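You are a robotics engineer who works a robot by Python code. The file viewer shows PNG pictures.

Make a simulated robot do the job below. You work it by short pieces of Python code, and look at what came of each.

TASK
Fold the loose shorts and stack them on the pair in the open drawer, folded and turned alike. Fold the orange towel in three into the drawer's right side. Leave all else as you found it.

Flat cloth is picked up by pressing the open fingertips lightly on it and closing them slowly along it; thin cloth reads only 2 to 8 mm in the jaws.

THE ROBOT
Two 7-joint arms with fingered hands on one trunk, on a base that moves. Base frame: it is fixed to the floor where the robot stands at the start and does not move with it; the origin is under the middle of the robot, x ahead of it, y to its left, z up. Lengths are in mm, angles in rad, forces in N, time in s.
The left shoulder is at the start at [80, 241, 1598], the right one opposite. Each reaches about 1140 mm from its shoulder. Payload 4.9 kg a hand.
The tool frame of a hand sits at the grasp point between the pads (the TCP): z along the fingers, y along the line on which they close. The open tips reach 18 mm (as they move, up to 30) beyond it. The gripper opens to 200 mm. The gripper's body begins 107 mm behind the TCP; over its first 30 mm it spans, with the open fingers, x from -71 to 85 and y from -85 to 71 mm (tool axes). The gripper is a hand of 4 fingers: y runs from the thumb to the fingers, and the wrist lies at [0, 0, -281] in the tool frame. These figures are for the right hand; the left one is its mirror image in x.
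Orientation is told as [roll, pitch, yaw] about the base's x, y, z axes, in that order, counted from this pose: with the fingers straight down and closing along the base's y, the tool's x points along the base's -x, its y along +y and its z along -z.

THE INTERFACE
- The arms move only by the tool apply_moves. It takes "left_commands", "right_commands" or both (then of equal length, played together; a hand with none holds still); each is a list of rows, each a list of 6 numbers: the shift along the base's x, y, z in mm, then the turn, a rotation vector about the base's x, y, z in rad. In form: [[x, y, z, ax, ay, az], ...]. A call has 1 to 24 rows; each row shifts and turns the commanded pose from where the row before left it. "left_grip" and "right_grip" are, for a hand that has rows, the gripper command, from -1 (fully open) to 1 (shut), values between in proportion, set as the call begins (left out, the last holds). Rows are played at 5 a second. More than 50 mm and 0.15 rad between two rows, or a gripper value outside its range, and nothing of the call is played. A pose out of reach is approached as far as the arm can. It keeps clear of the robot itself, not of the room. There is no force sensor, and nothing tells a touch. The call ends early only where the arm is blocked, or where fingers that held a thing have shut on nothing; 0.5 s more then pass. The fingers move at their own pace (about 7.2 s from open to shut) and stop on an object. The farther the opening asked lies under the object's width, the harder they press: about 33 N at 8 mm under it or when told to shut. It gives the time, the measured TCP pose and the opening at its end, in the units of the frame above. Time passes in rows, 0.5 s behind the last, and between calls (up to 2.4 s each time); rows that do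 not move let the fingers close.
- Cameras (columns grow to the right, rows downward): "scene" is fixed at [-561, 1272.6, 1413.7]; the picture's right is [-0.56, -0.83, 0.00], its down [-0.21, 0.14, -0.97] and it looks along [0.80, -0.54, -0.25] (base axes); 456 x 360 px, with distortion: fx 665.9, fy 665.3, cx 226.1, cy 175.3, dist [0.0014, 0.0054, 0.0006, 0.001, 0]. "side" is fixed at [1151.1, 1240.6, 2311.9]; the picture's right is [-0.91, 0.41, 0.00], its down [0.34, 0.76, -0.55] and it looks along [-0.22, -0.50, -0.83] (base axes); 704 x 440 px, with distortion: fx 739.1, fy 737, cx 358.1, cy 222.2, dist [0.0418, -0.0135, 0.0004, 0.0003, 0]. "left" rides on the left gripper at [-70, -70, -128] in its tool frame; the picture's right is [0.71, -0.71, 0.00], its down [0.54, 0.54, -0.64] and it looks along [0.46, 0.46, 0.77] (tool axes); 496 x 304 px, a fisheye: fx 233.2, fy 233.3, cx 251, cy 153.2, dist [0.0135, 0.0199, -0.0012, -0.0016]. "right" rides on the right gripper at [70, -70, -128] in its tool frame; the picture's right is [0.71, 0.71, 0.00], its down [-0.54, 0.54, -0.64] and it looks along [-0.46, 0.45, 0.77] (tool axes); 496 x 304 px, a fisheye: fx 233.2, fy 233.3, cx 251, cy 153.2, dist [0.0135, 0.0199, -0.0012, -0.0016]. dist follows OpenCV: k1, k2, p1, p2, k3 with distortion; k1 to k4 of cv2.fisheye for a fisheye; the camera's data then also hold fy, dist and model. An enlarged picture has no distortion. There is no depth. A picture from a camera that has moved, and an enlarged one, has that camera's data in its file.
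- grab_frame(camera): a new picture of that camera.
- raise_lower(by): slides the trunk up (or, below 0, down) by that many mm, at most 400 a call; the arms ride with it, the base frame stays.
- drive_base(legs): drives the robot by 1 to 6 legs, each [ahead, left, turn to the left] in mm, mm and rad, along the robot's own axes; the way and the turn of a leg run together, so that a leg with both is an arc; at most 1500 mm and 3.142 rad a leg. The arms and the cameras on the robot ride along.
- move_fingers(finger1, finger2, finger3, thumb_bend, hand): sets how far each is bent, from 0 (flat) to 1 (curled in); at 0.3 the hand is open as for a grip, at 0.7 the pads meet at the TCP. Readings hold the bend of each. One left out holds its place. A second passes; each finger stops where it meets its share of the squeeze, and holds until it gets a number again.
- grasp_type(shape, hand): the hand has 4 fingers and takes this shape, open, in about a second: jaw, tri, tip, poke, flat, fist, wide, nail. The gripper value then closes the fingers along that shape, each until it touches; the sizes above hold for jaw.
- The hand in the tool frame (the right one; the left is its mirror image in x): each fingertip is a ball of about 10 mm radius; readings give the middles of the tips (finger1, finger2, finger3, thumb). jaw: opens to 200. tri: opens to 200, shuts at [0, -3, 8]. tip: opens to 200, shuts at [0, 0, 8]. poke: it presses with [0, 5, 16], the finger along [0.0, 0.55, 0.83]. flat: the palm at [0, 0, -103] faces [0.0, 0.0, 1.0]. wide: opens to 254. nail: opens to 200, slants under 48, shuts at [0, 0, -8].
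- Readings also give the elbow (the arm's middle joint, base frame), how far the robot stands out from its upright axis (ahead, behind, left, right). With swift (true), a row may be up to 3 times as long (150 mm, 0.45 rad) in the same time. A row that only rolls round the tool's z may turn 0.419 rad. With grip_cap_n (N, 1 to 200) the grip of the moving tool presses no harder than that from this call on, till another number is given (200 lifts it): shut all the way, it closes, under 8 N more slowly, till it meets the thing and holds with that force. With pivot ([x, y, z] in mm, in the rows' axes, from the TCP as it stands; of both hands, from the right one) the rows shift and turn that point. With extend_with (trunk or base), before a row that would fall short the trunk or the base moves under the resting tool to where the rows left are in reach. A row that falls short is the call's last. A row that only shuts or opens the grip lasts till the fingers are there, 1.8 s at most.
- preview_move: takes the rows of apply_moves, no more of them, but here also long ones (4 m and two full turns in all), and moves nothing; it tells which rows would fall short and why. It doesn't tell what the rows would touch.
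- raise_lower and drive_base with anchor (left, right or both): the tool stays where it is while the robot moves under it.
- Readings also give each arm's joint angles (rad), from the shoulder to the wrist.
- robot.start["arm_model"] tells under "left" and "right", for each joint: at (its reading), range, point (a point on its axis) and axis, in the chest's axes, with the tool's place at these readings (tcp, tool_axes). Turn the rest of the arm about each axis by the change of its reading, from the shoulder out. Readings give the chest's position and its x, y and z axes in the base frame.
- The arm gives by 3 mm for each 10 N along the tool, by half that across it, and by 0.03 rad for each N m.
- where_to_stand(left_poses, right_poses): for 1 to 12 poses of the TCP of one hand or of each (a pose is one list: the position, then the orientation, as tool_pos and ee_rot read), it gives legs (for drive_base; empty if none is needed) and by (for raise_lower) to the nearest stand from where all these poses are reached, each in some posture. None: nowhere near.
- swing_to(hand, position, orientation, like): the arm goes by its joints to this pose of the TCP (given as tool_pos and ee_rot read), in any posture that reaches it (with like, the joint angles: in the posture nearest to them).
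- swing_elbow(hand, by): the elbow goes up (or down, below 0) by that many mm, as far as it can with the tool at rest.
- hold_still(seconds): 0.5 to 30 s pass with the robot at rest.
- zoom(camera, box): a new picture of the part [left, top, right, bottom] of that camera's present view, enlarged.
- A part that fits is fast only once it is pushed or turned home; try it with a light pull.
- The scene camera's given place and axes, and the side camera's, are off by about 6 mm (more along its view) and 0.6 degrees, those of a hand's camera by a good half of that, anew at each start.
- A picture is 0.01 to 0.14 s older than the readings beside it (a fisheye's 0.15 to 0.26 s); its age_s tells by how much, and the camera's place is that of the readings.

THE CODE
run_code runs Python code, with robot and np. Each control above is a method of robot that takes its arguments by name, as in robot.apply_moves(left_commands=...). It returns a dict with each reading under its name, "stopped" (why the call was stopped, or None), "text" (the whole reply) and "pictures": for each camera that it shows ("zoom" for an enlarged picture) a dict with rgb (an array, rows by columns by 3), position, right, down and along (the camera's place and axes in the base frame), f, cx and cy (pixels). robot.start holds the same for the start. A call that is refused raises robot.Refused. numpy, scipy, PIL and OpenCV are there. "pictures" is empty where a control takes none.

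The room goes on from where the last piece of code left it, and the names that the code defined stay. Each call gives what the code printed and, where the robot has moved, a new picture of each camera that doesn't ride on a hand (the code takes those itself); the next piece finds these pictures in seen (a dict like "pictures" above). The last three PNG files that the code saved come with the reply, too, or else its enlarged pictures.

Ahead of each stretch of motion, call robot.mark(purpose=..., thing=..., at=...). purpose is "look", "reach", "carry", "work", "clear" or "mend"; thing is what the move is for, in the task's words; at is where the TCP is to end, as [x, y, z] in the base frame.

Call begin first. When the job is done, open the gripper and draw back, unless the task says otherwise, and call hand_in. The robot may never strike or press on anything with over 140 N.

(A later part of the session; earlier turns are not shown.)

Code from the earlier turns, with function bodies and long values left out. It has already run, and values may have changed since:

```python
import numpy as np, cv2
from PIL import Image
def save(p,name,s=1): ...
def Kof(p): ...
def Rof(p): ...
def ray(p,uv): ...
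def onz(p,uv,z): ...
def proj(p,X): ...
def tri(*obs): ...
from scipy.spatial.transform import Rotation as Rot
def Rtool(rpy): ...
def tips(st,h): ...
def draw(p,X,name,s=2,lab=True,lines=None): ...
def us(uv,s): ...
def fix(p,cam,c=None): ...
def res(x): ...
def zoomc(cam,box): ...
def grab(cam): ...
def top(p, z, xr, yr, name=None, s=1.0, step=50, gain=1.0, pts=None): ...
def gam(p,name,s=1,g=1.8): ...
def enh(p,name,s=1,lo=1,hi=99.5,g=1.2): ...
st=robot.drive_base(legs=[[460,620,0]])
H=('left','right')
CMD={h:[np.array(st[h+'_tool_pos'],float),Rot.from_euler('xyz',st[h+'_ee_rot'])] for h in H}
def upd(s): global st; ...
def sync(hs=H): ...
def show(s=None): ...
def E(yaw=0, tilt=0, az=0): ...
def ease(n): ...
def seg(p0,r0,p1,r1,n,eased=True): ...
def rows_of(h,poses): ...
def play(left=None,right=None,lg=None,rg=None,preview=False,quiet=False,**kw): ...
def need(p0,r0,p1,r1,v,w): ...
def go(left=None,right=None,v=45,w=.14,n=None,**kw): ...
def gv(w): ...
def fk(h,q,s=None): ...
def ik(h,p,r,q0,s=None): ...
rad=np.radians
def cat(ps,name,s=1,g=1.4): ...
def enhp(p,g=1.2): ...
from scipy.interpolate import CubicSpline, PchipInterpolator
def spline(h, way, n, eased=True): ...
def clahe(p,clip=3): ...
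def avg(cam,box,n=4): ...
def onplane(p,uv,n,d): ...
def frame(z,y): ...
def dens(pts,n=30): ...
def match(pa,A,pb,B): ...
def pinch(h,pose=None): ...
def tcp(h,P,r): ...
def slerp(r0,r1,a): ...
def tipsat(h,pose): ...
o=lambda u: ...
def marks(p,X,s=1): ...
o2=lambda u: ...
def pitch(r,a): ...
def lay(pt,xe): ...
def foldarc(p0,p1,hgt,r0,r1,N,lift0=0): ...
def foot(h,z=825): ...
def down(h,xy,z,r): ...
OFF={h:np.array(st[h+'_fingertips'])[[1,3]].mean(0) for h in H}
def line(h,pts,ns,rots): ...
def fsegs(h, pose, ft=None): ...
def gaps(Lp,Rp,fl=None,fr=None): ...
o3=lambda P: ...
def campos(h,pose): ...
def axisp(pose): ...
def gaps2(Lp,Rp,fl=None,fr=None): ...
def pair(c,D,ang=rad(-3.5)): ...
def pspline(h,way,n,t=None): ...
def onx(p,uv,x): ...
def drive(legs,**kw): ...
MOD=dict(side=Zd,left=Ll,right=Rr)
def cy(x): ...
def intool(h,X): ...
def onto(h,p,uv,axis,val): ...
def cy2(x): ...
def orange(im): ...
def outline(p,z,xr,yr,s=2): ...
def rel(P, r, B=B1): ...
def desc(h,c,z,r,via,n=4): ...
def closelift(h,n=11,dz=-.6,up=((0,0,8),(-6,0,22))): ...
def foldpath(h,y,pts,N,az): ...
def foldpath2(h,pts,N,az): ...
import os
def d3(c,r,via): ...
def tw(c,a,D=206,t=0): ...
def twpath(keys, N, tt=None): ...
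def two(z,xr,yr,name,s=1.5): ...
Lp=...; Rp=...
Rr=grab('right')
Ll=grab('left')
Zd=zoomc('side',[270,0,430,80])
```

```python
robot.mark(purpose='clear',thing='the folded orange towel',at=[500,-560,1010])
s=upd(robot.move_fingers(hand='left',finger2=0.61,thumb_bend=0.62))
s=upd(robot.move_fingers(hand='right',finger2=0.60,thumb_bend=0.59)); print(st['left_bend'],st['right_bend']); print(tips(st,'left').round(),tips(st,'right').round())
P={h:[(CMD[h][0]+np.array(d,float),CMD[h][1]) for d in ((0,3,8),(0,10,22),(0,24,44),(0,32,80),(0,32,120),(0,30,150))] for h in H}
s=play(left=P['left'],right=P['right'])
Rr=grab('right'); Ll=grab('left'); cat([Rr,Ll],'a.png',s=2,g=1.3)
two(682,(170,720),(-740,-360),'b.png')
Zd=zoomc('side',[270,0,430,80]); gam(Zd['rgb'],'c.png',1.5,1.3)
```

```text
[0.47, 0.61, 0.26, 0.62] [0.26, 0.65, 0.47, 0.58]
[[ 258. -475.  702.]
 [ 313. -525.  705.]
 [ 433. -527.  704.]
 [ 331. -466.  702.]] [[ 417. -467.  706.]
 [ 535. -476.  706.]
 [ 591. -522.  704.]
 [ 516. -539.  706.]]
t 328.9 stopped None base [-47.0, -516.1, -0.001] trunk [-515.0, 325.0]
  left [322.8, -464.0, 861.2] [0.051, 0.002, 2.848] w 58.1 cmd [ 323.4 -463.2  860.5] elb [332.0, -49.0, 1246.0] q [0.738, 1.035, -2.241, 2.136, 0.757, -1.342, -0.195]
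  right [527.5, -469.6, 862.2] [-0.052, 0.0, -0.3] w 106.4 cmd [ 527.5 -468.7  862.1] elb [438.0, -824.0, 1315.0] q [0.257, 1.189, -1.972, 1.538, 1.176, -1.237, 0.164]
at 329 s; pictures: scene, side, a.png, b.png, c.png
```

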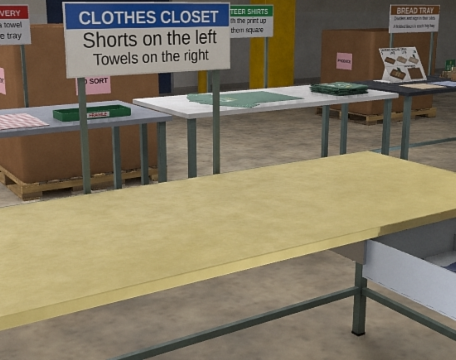

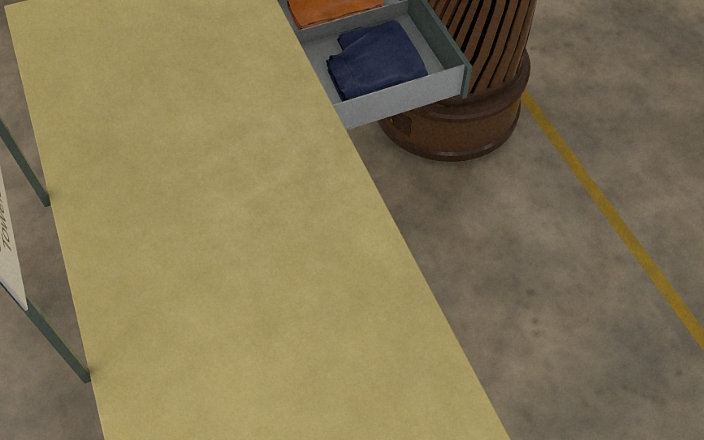

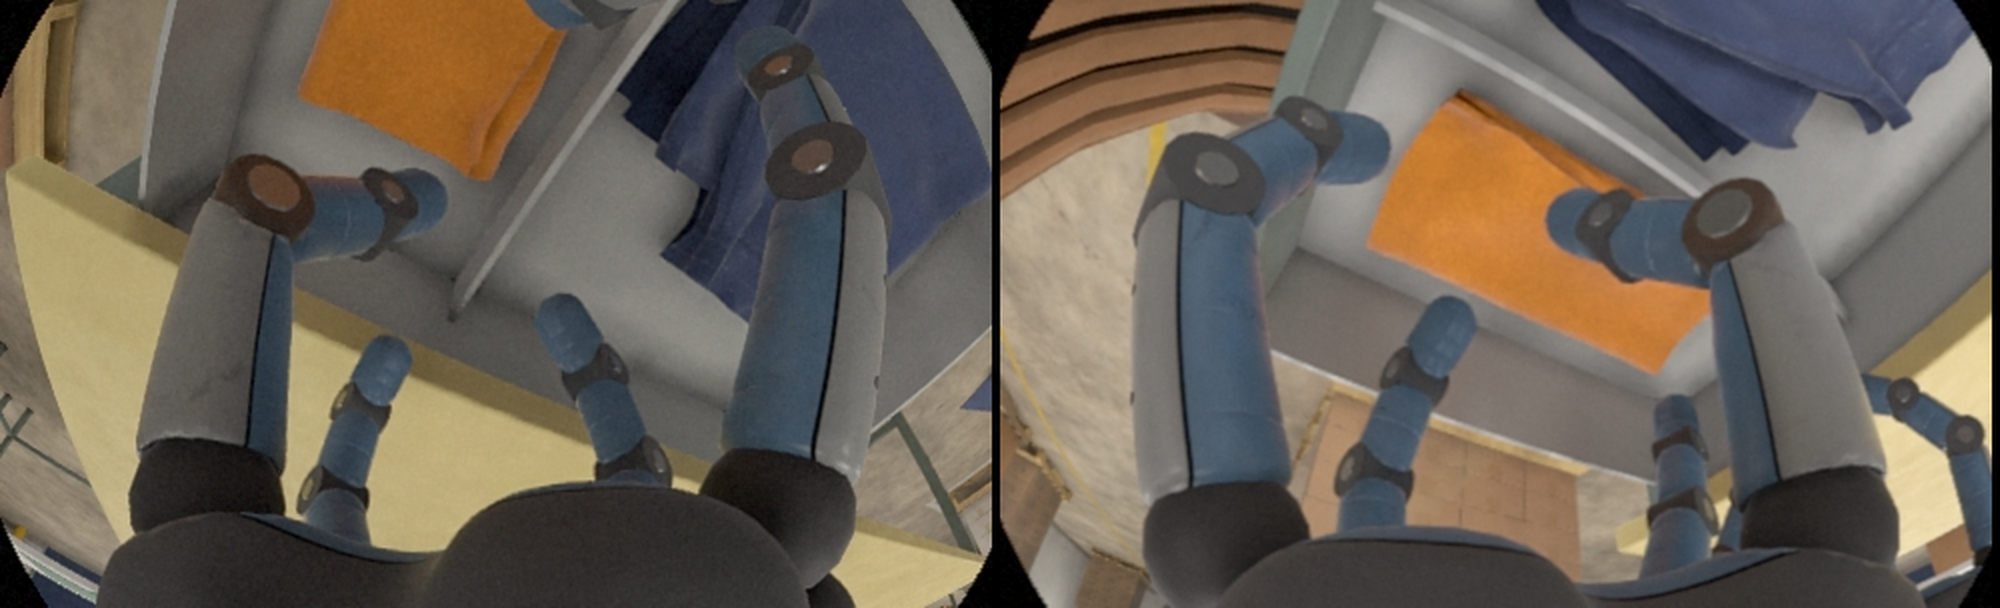

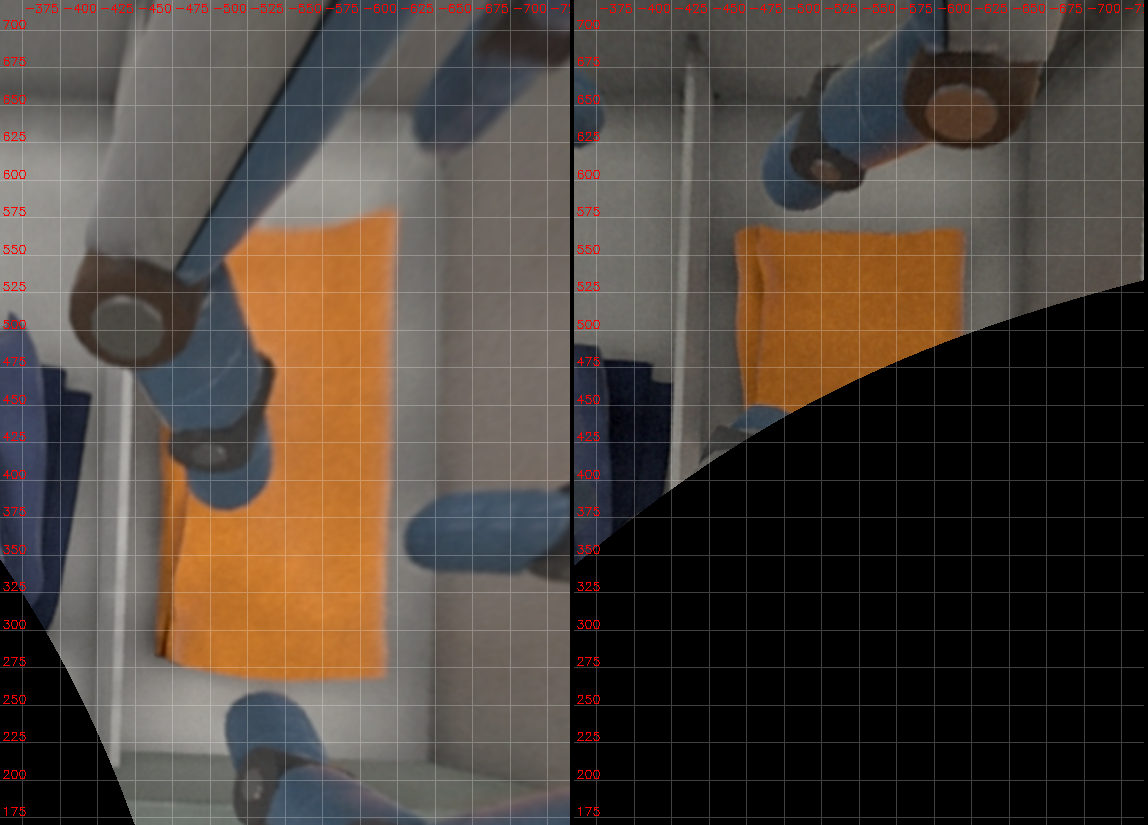

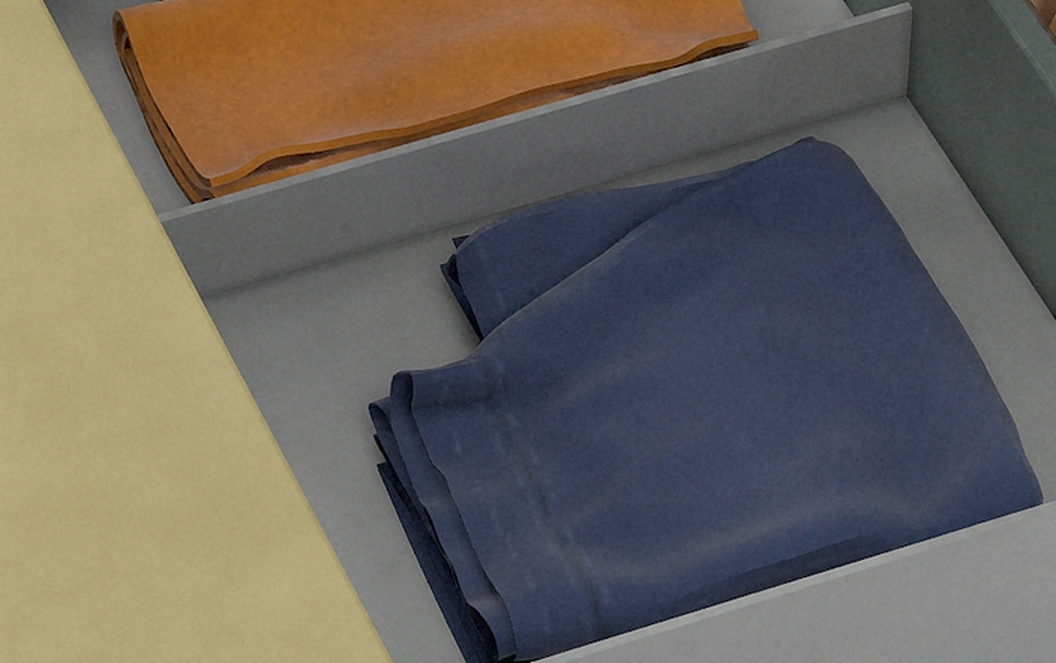

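```python
Zl=zoomc('left',[255,0,475,110]); Zr=zoomc('right',[295,0,496,170])
enh(Zl,'a.png',s=1.8,g=1.3); enh(Zr,'b.png',s=1.5,g=1.3)
Zd=zoomc('side',[320,15,400,105]); enh(Zd,'c.png',s=1.8,g=1.3)
```

```text
at 329 s; pictures: a.png, b.png, c.png
```

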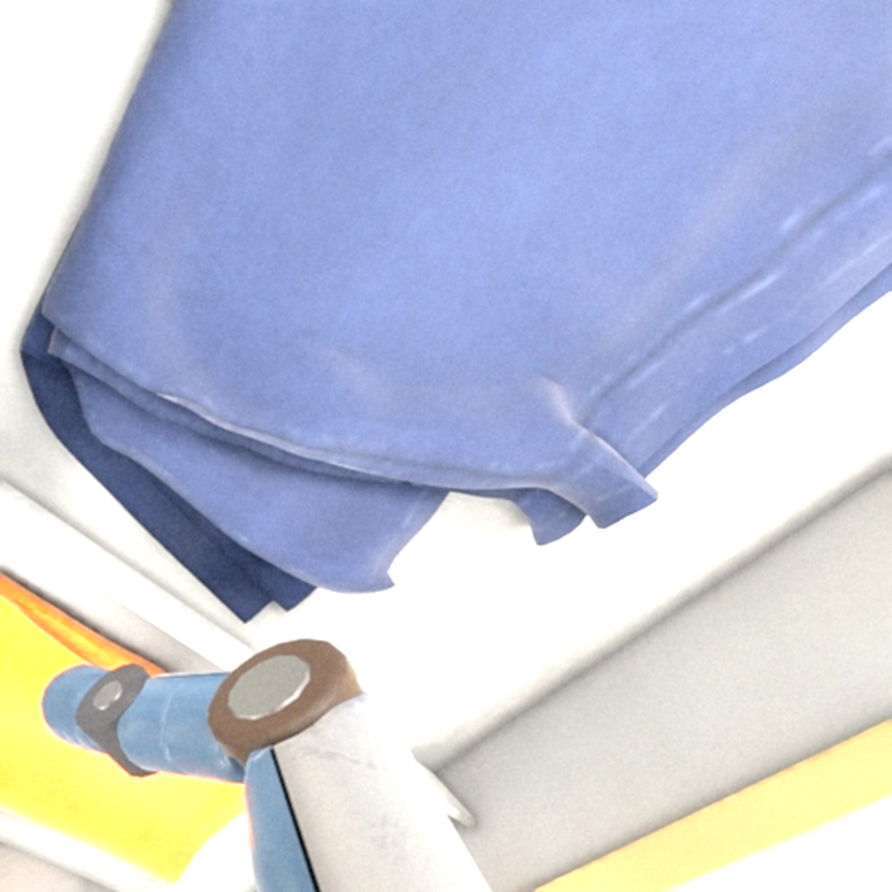

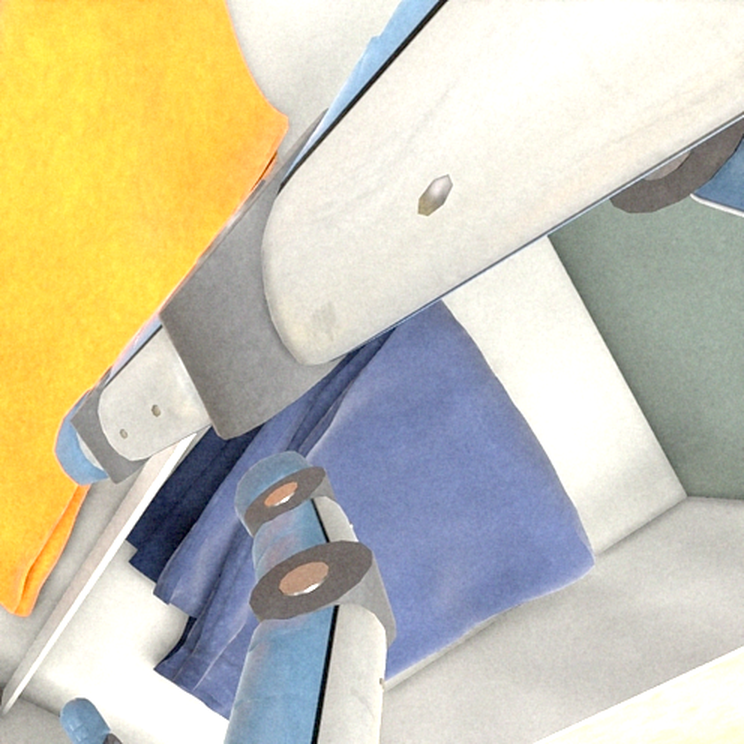

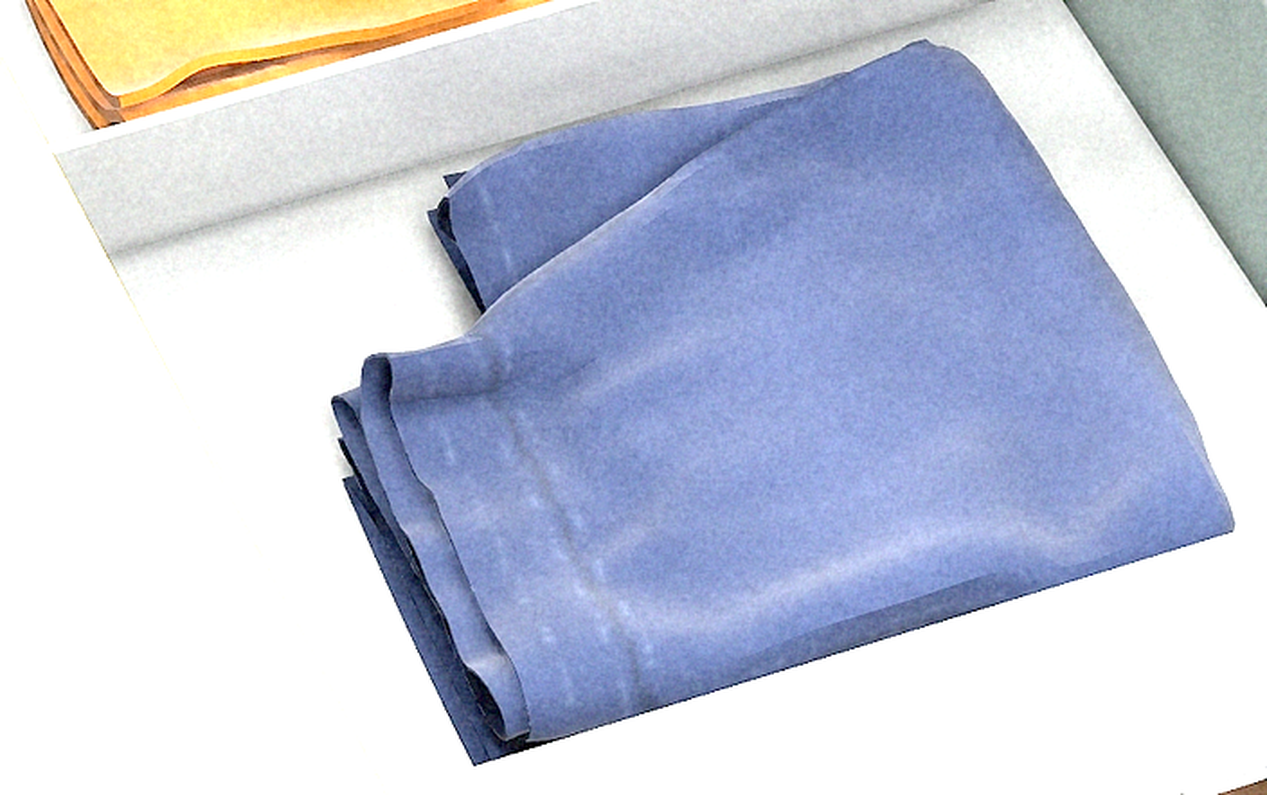

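```python
Zr0=zoomc('right',[305,25,375,95])
rl=E(rad(170)); rr=E(rad(-10))
Lp=spline('left',[((322,-420,935),CMD['left'][1]),((345,-290,1060),rl)],9); Rp=spline('right',[((520,-510,935),CMD['right'][1]),((400,-720,1060),rr)],9)
fw=[[146,0,-12],[0,75,8],[-146,0,-12],[0,-75,8]]
print(gaps2(Lp,Rp,fw,fw)); print(np.linalg.norm(np.array(rows_of('right',Rp))[:,:3],axis=1).round())
if np.linalg.norm(np.array(rows_of('right',Rp))[:,:3],axis=1).max()<49.5:
    s=play(left=Lp,right=Rp,lg=-1,rg=-1)
Rr=grab('right'); Ll=grab('left'); cat([Rr,Ll],'a.png',s=2,g=1.4)
enh(Zr0,'b.png',s=1.6,g=1.5)
ur=proj(Rr,[[420,-370,690]])[0]; print(ur)
Zr=zoomc('right',[max(0,ur[0]-70),max(0,ur[1]-60),min(496,ur[0]+70),ur[1]+70]); enh(Zr,'c.png',s=1.6,g=1.5)
```

```text
[(38, 84, 136, 205), (6, 113, 156, 209), (46, 149, 187, 220), (74, 192, 225, 238), (105, 225, 270, 264), (157, 267, 322, 299), (222, 319, 382, 345), (261, 381, 450, 401), (287, 416, 488, 434)]
[24. 45. 40. 41. 43. 45. 48. 51. 27.]
[360.45948447  41.35433635]
at 329 s; pictures: a.png, b.png, c.png
```

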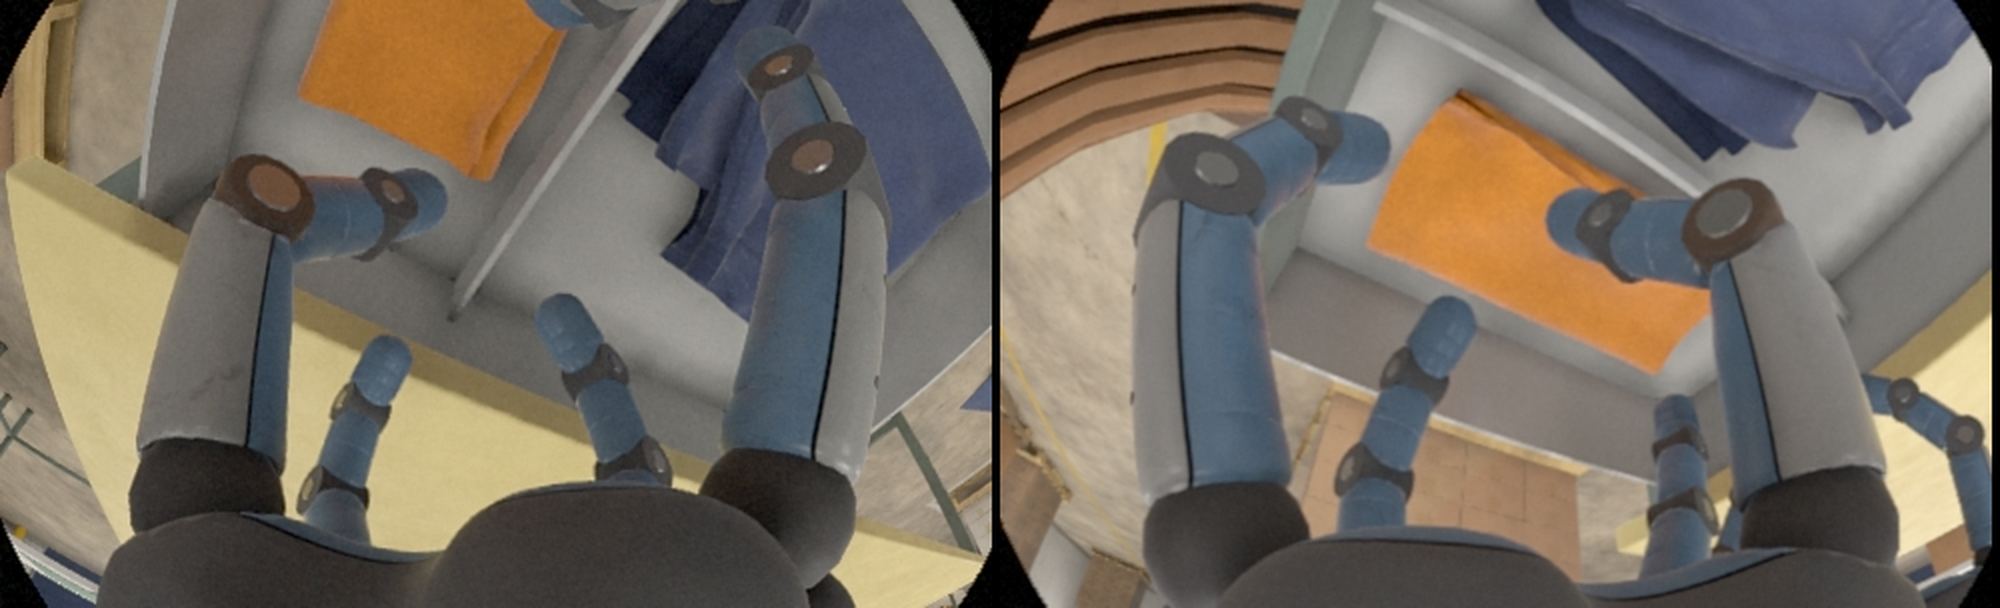

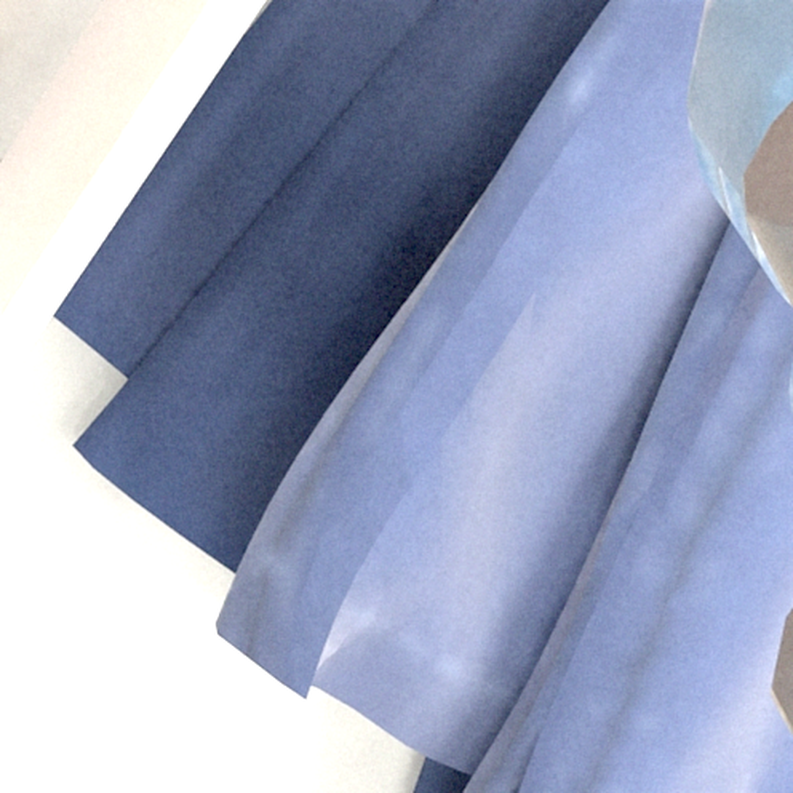

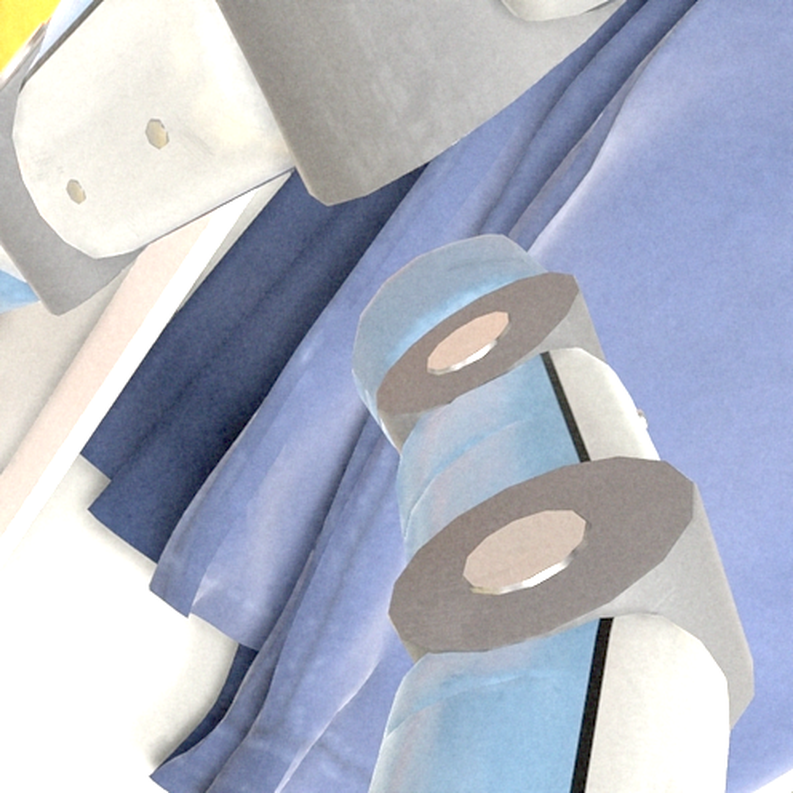

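```python
a=enhp(MOD['right'],1.3)['rgb'][10:210,195:370]; b=enhp(MOD['left'],1.3)['rgb'][0:230,200:450]
cat([cv2.resize(a,None,fx=4,fy=4,interpolation=cv2.INTER_CUBIC),cv2.resize(b,None,fx=3.5,fy=3.5,interpolation=cv2.INTER_CUBIC)],'a.png',1,1)
Zl=zoomc('left',[265,0,410,85]); enh(Zl,'b.png',s=1.8,g=1.6)
Zd=zoomc('side',[330,22,385,55]); enh(Zd,'c.png',s=1.5,g=1.6)
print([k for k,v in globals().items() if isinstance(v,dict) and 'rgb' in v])
```

```text
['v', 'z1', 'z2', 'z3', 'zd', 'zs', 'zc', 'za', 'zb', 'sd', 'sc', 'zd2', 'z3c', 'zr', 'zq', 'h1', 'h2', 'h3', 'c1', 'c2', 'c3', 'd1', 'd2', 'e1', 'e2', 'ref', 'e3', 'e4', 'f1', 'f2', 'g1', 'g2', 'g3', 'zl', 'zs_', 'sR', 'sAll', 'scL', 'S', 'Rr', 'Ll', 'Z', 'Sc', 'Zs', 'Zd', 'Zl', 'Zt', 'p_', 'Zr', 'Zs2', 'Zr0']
at 329 s; pictures: a.png, b.png, c.png
```

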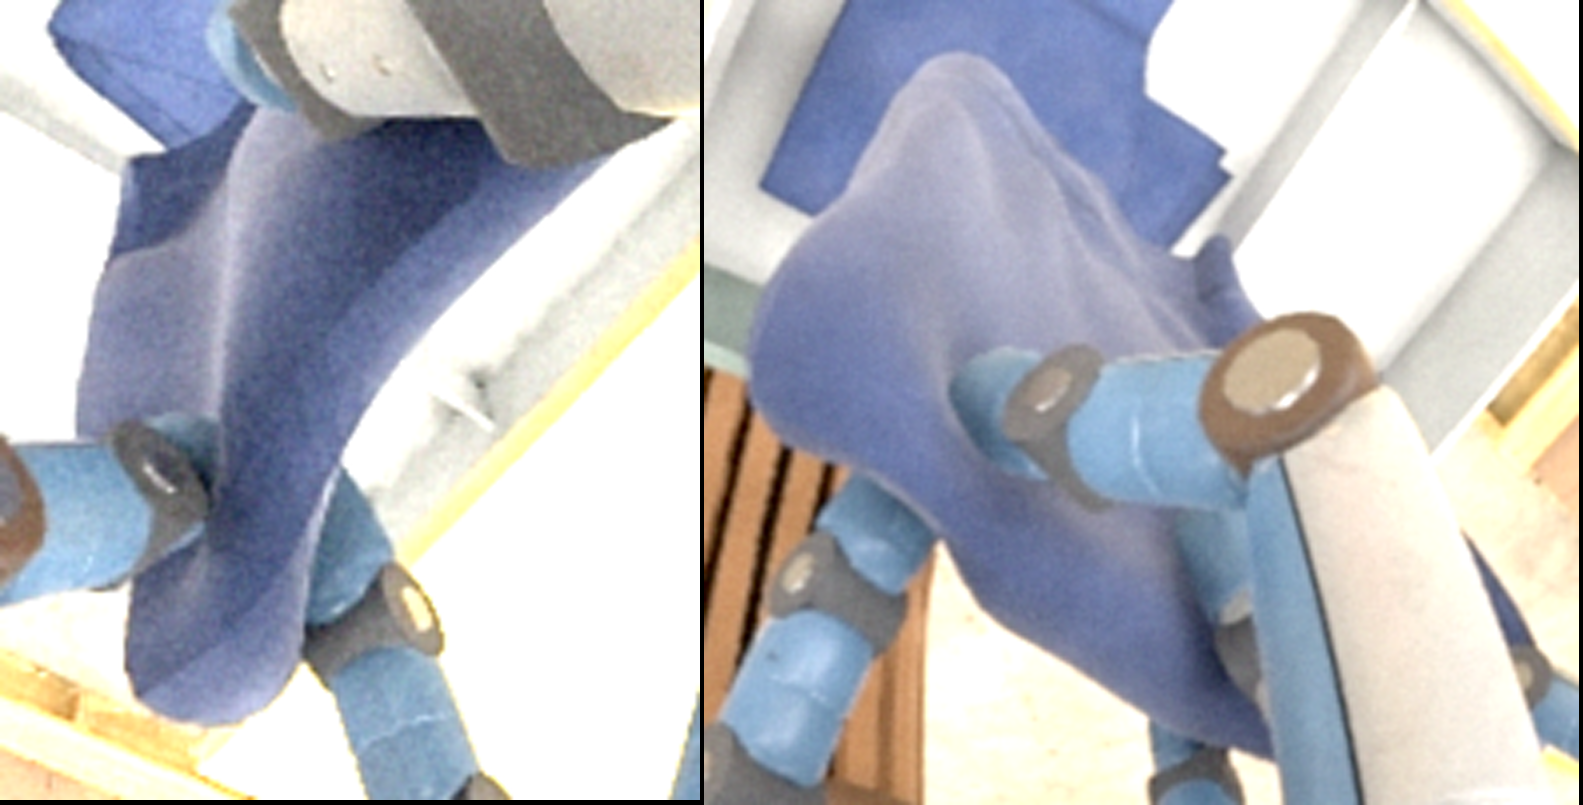

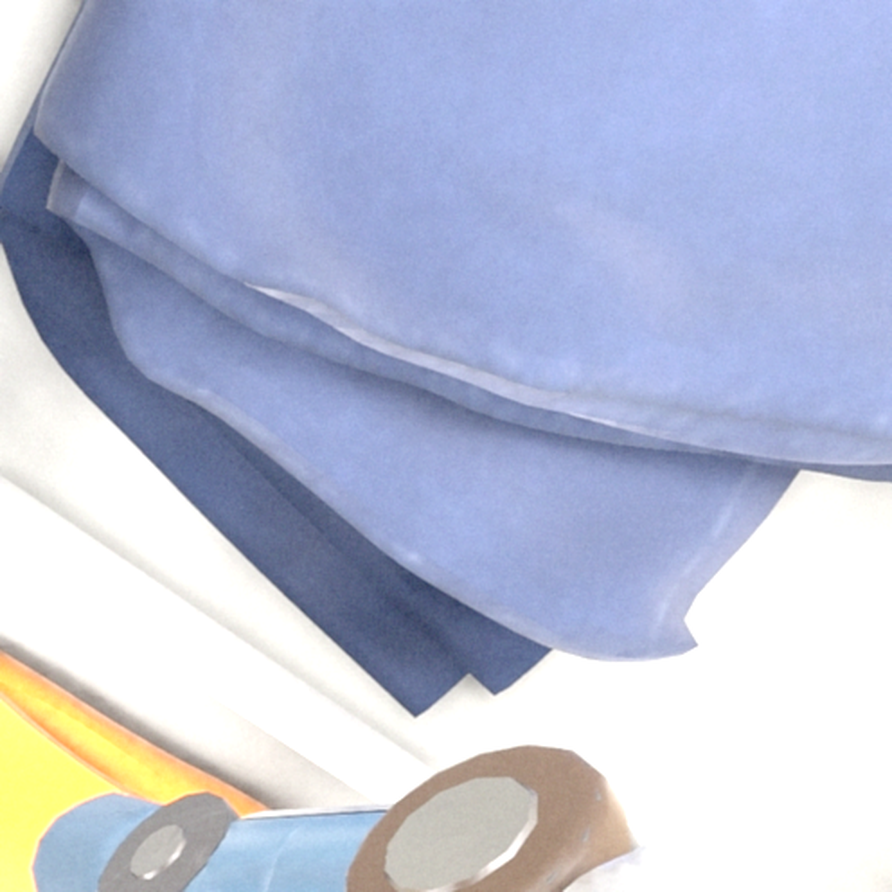

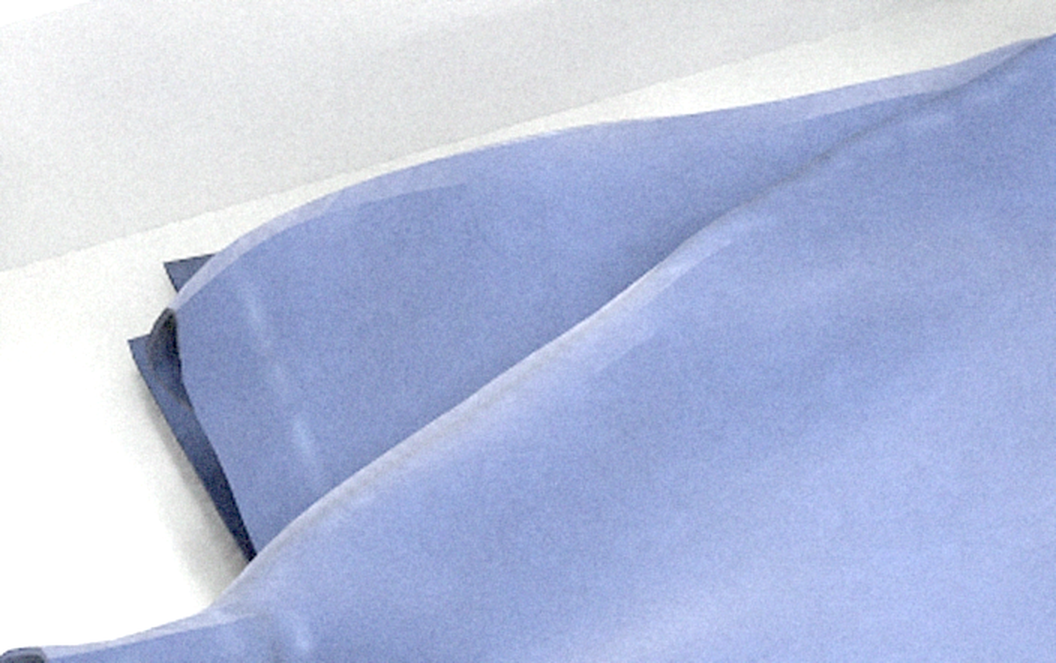

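```python
keys=[((438,-468,915),82,275,82),((432,-485,990),58,355,66),((400,-505,1060),22,440,58)]
Lw=[(pair(c,D,rad(a))[0],E(rad(75+ah))) for c,a,D,ah in keys]; Rw=[(pair(c,D,rad(a))[1],E(rad(-105+ah))) for c,a,D,ah in keys]
def sp(h,way,n,tt):
    from scipy.spatial.transform import Slerp
    P=np.array([CMD[h][0]]+[w[0] for w in way]); f=PchipInterpolator(tt,P); g=Slerp(tt,Rot.concatenate([CMD[h][1]]+[w[1] for w in way]))
    return [(f(a),g(a)) for a in np.minimum(ease(n)*tt[-1],tt[-1])]
tt=np.array([0,75,190,340.]); Lp=sp('left',Lw,11,tt); Rp=sp('right',Rw,11,tt)
g=gaps2(Lp,Rp,fw,fw); print(g); mx=max(np.linalg.norm(np.array(rows_of(h,P_))[:,:3],axis=1).max() for h,P_ in (('left',Lp),('right',Rp))); print(mx, Lp[-1][0],Rp[-1][0])
print(robot.preview_move(left_commands=rows_of('left',Lp),right_commands=rows_of('right',Rp))['text'][:200])
```

```text
[(62, 83, 145, 224), (71, 103, 179, 259), (72, 117, 200, 280), (67, 134, 222, 300), (62, 156, 251, 325), (73, 179, 281, 353), (83, 203, 309, 374), (100, 228, 333, 390), (129, 259, 359, 406), (172, 298, 391, 427), (197, 321, 410, 440)]
46.80366954152179 [ 317.58654945 -301.019552   1060.        ] [ 482.41345055 -708.980448   1060.        ]
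left hand would fall short: row 9 (row 9: joint 4 at its end (1 is at the shoulder); short by 19.0 mm and 0.017 rad; the last pose is in reach with the trunk moved by 50.0 mm; with extend_with the rob
at 329 s; pictures: scene, side
```

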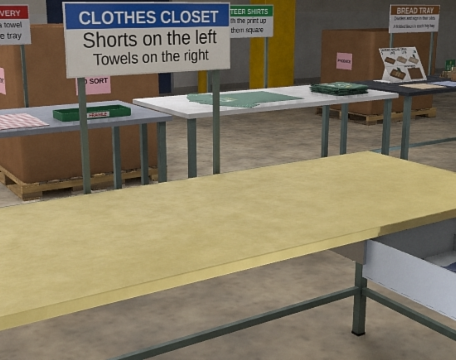

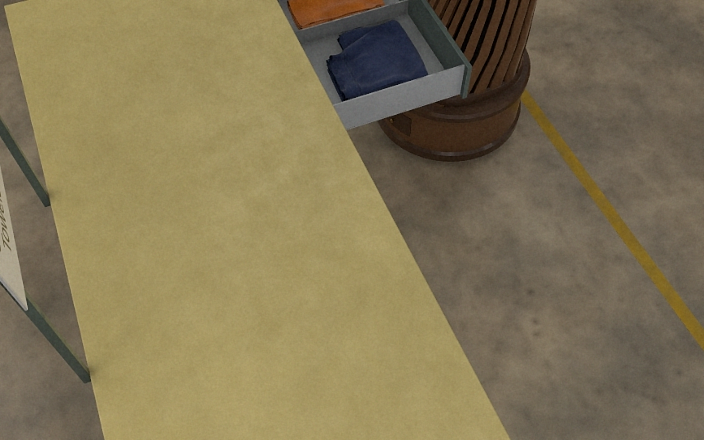

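```python
keys=[((445,-468,912),82,275,82),((452,-485,975),58,355,66),((440,-505,1030),20,440,58)]
Lw=[(pair(c,D,rad(a))[0],E(rad(75+ah))) for c,a,D,ah in keys]; Rw=[(pair(c,D,rad(a))[1],E(rad(-105+ah))) for c,a,D,ah in keys]
Lp=sp('left',Lw,11,tt); Rp=sp('right',Rw,11,tt)
g=gaps2(Lp,Rp,fw,fw); mx=max(np.linalg.norm(np.array(rows_of(h,P_))[:,:3],axis=1).max() for h,P_ in (('left',Lp),('right',Rp)))
t=robot.preview_move(left_commands=rows_of('left',Lp),right_commands=rows_of('right',Rp))['text']; print(min(a[0] for a in g),mx,t[:120])
if min(a[0] for a in g)>45 and mx<49.5 and t.startswith('every row'):
    robot.mark(purpose='clear',thing='the drawer',at=list(Rp[-1][0].round()))
    s=play(left=Lp,right=Rp,lg=-1,rg=-1)
Rr=grab('right'); Ll=grab('left'); cat([Rr,Ll],'a.png',s=2,g=1.4)
two(685,(170,700),(-700,-30),'b.png',s=1.2)
Zd=zoomc('side',[265,0,480,125]); gam(Zd['rgb'],'c.png',1.5,1.3)
```

```text
62 43.96855700877535 every row is in reach
left fingertips at the last pose, as now bent (base frame): [[319.0, -250.0, 1022.0], [341.0, -321
t 332.2 stopped None base [-47.0, -516.0, -0.001] trunk [-515.0, 325.0]
  left [363.7, -299.4, 1030.8] [0.002, 0.002, 2.32] w 199.4 cmd [ 364.8 -298.3 1030. ] elb [308.0, 81.0, 1472.0] q [0.997, 1.567, -2.142, 2.447, 1.107, -1.218, -0.855]
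  right [514.2, -713.7, 1030.2] [0.0, -0.002, -0.82] w 199.1 cmd [ 515.2 -711.7 1030. ] elb [335.0, -1078.0, 1409.0] q [0.902, 1.405, -1.901, 2.07, 1.257, -1.368, 0.473]
at 332 s; pictures: scene, side, a.png, b.png, c.png
```

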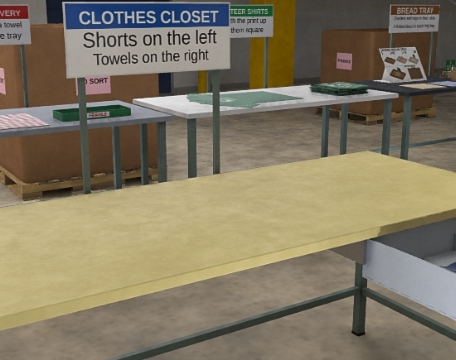

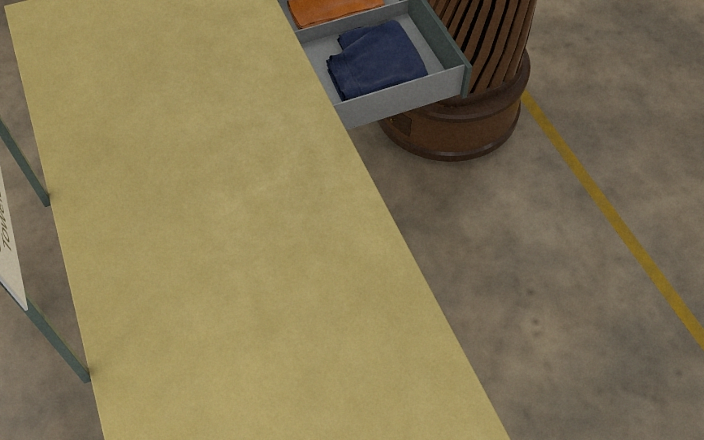

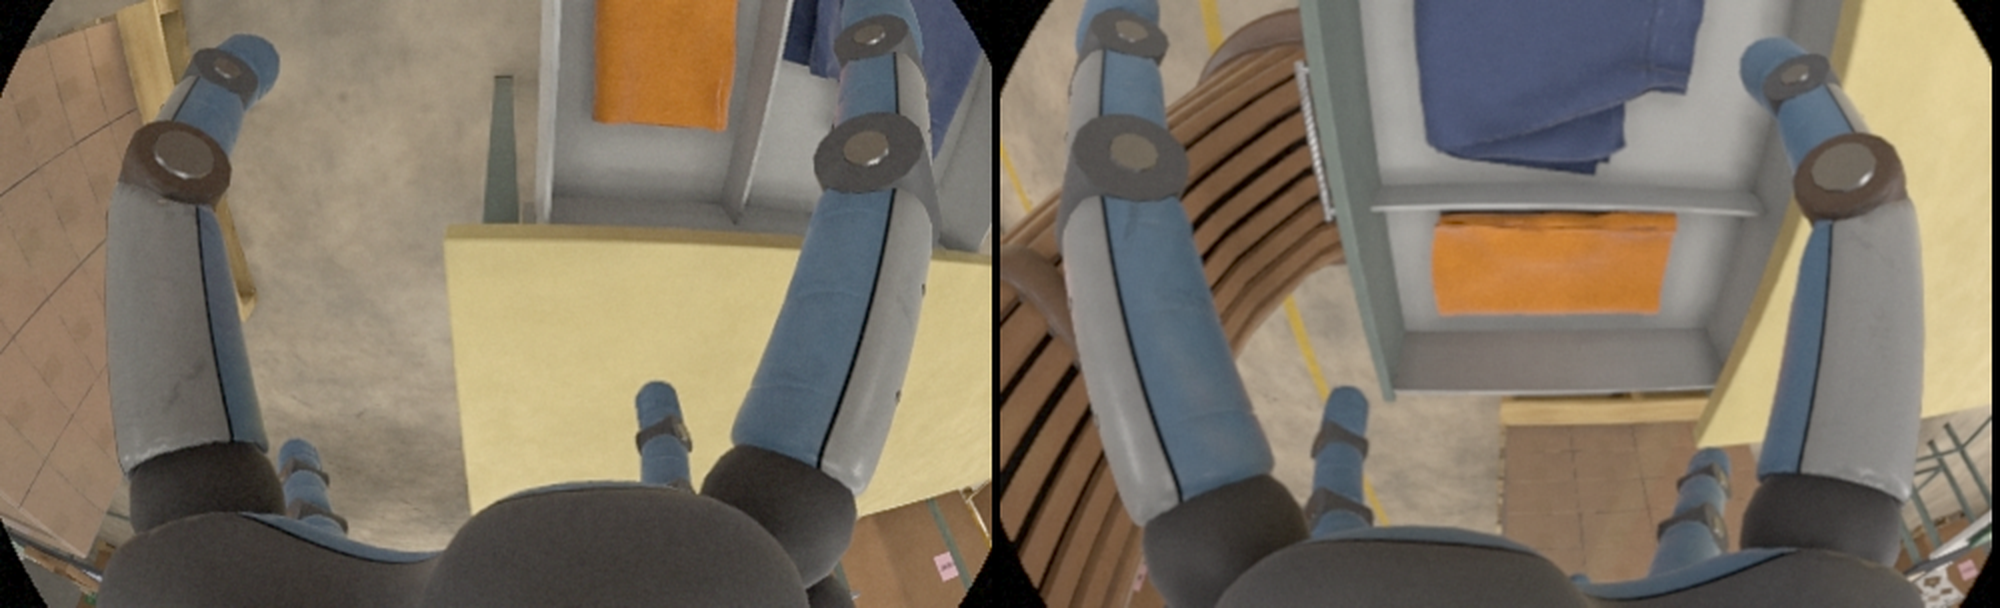

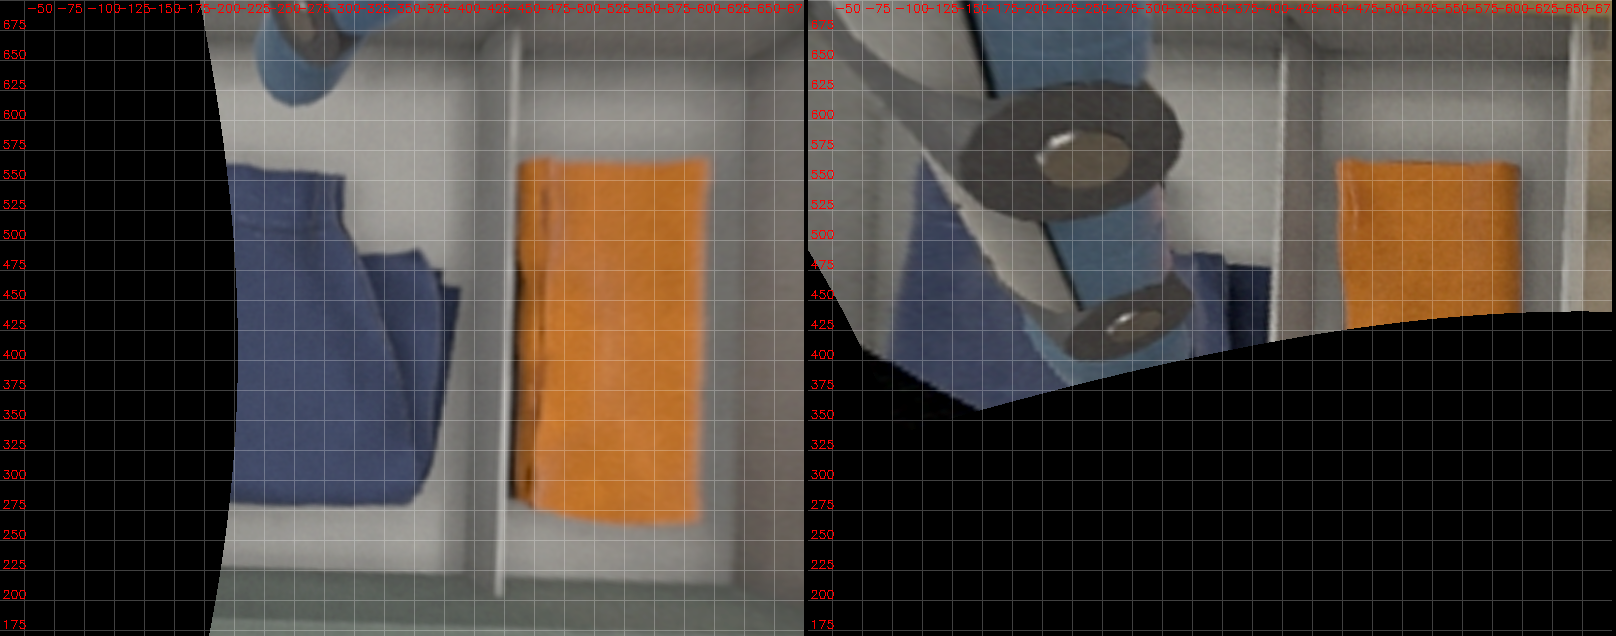

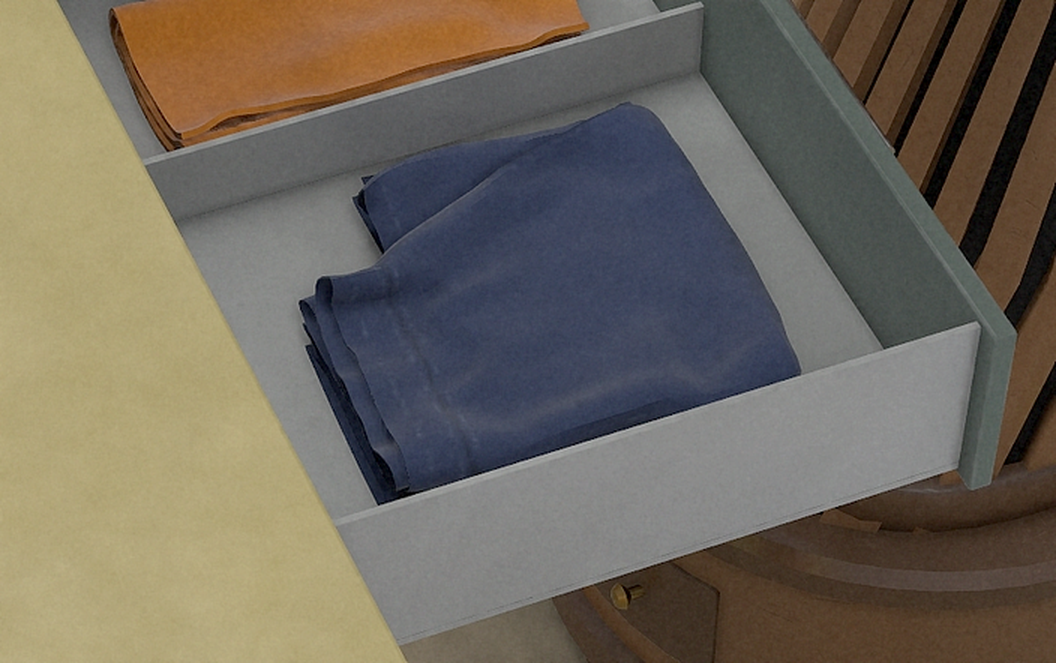

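Request:
hand_in()

```text
Handed in.
```

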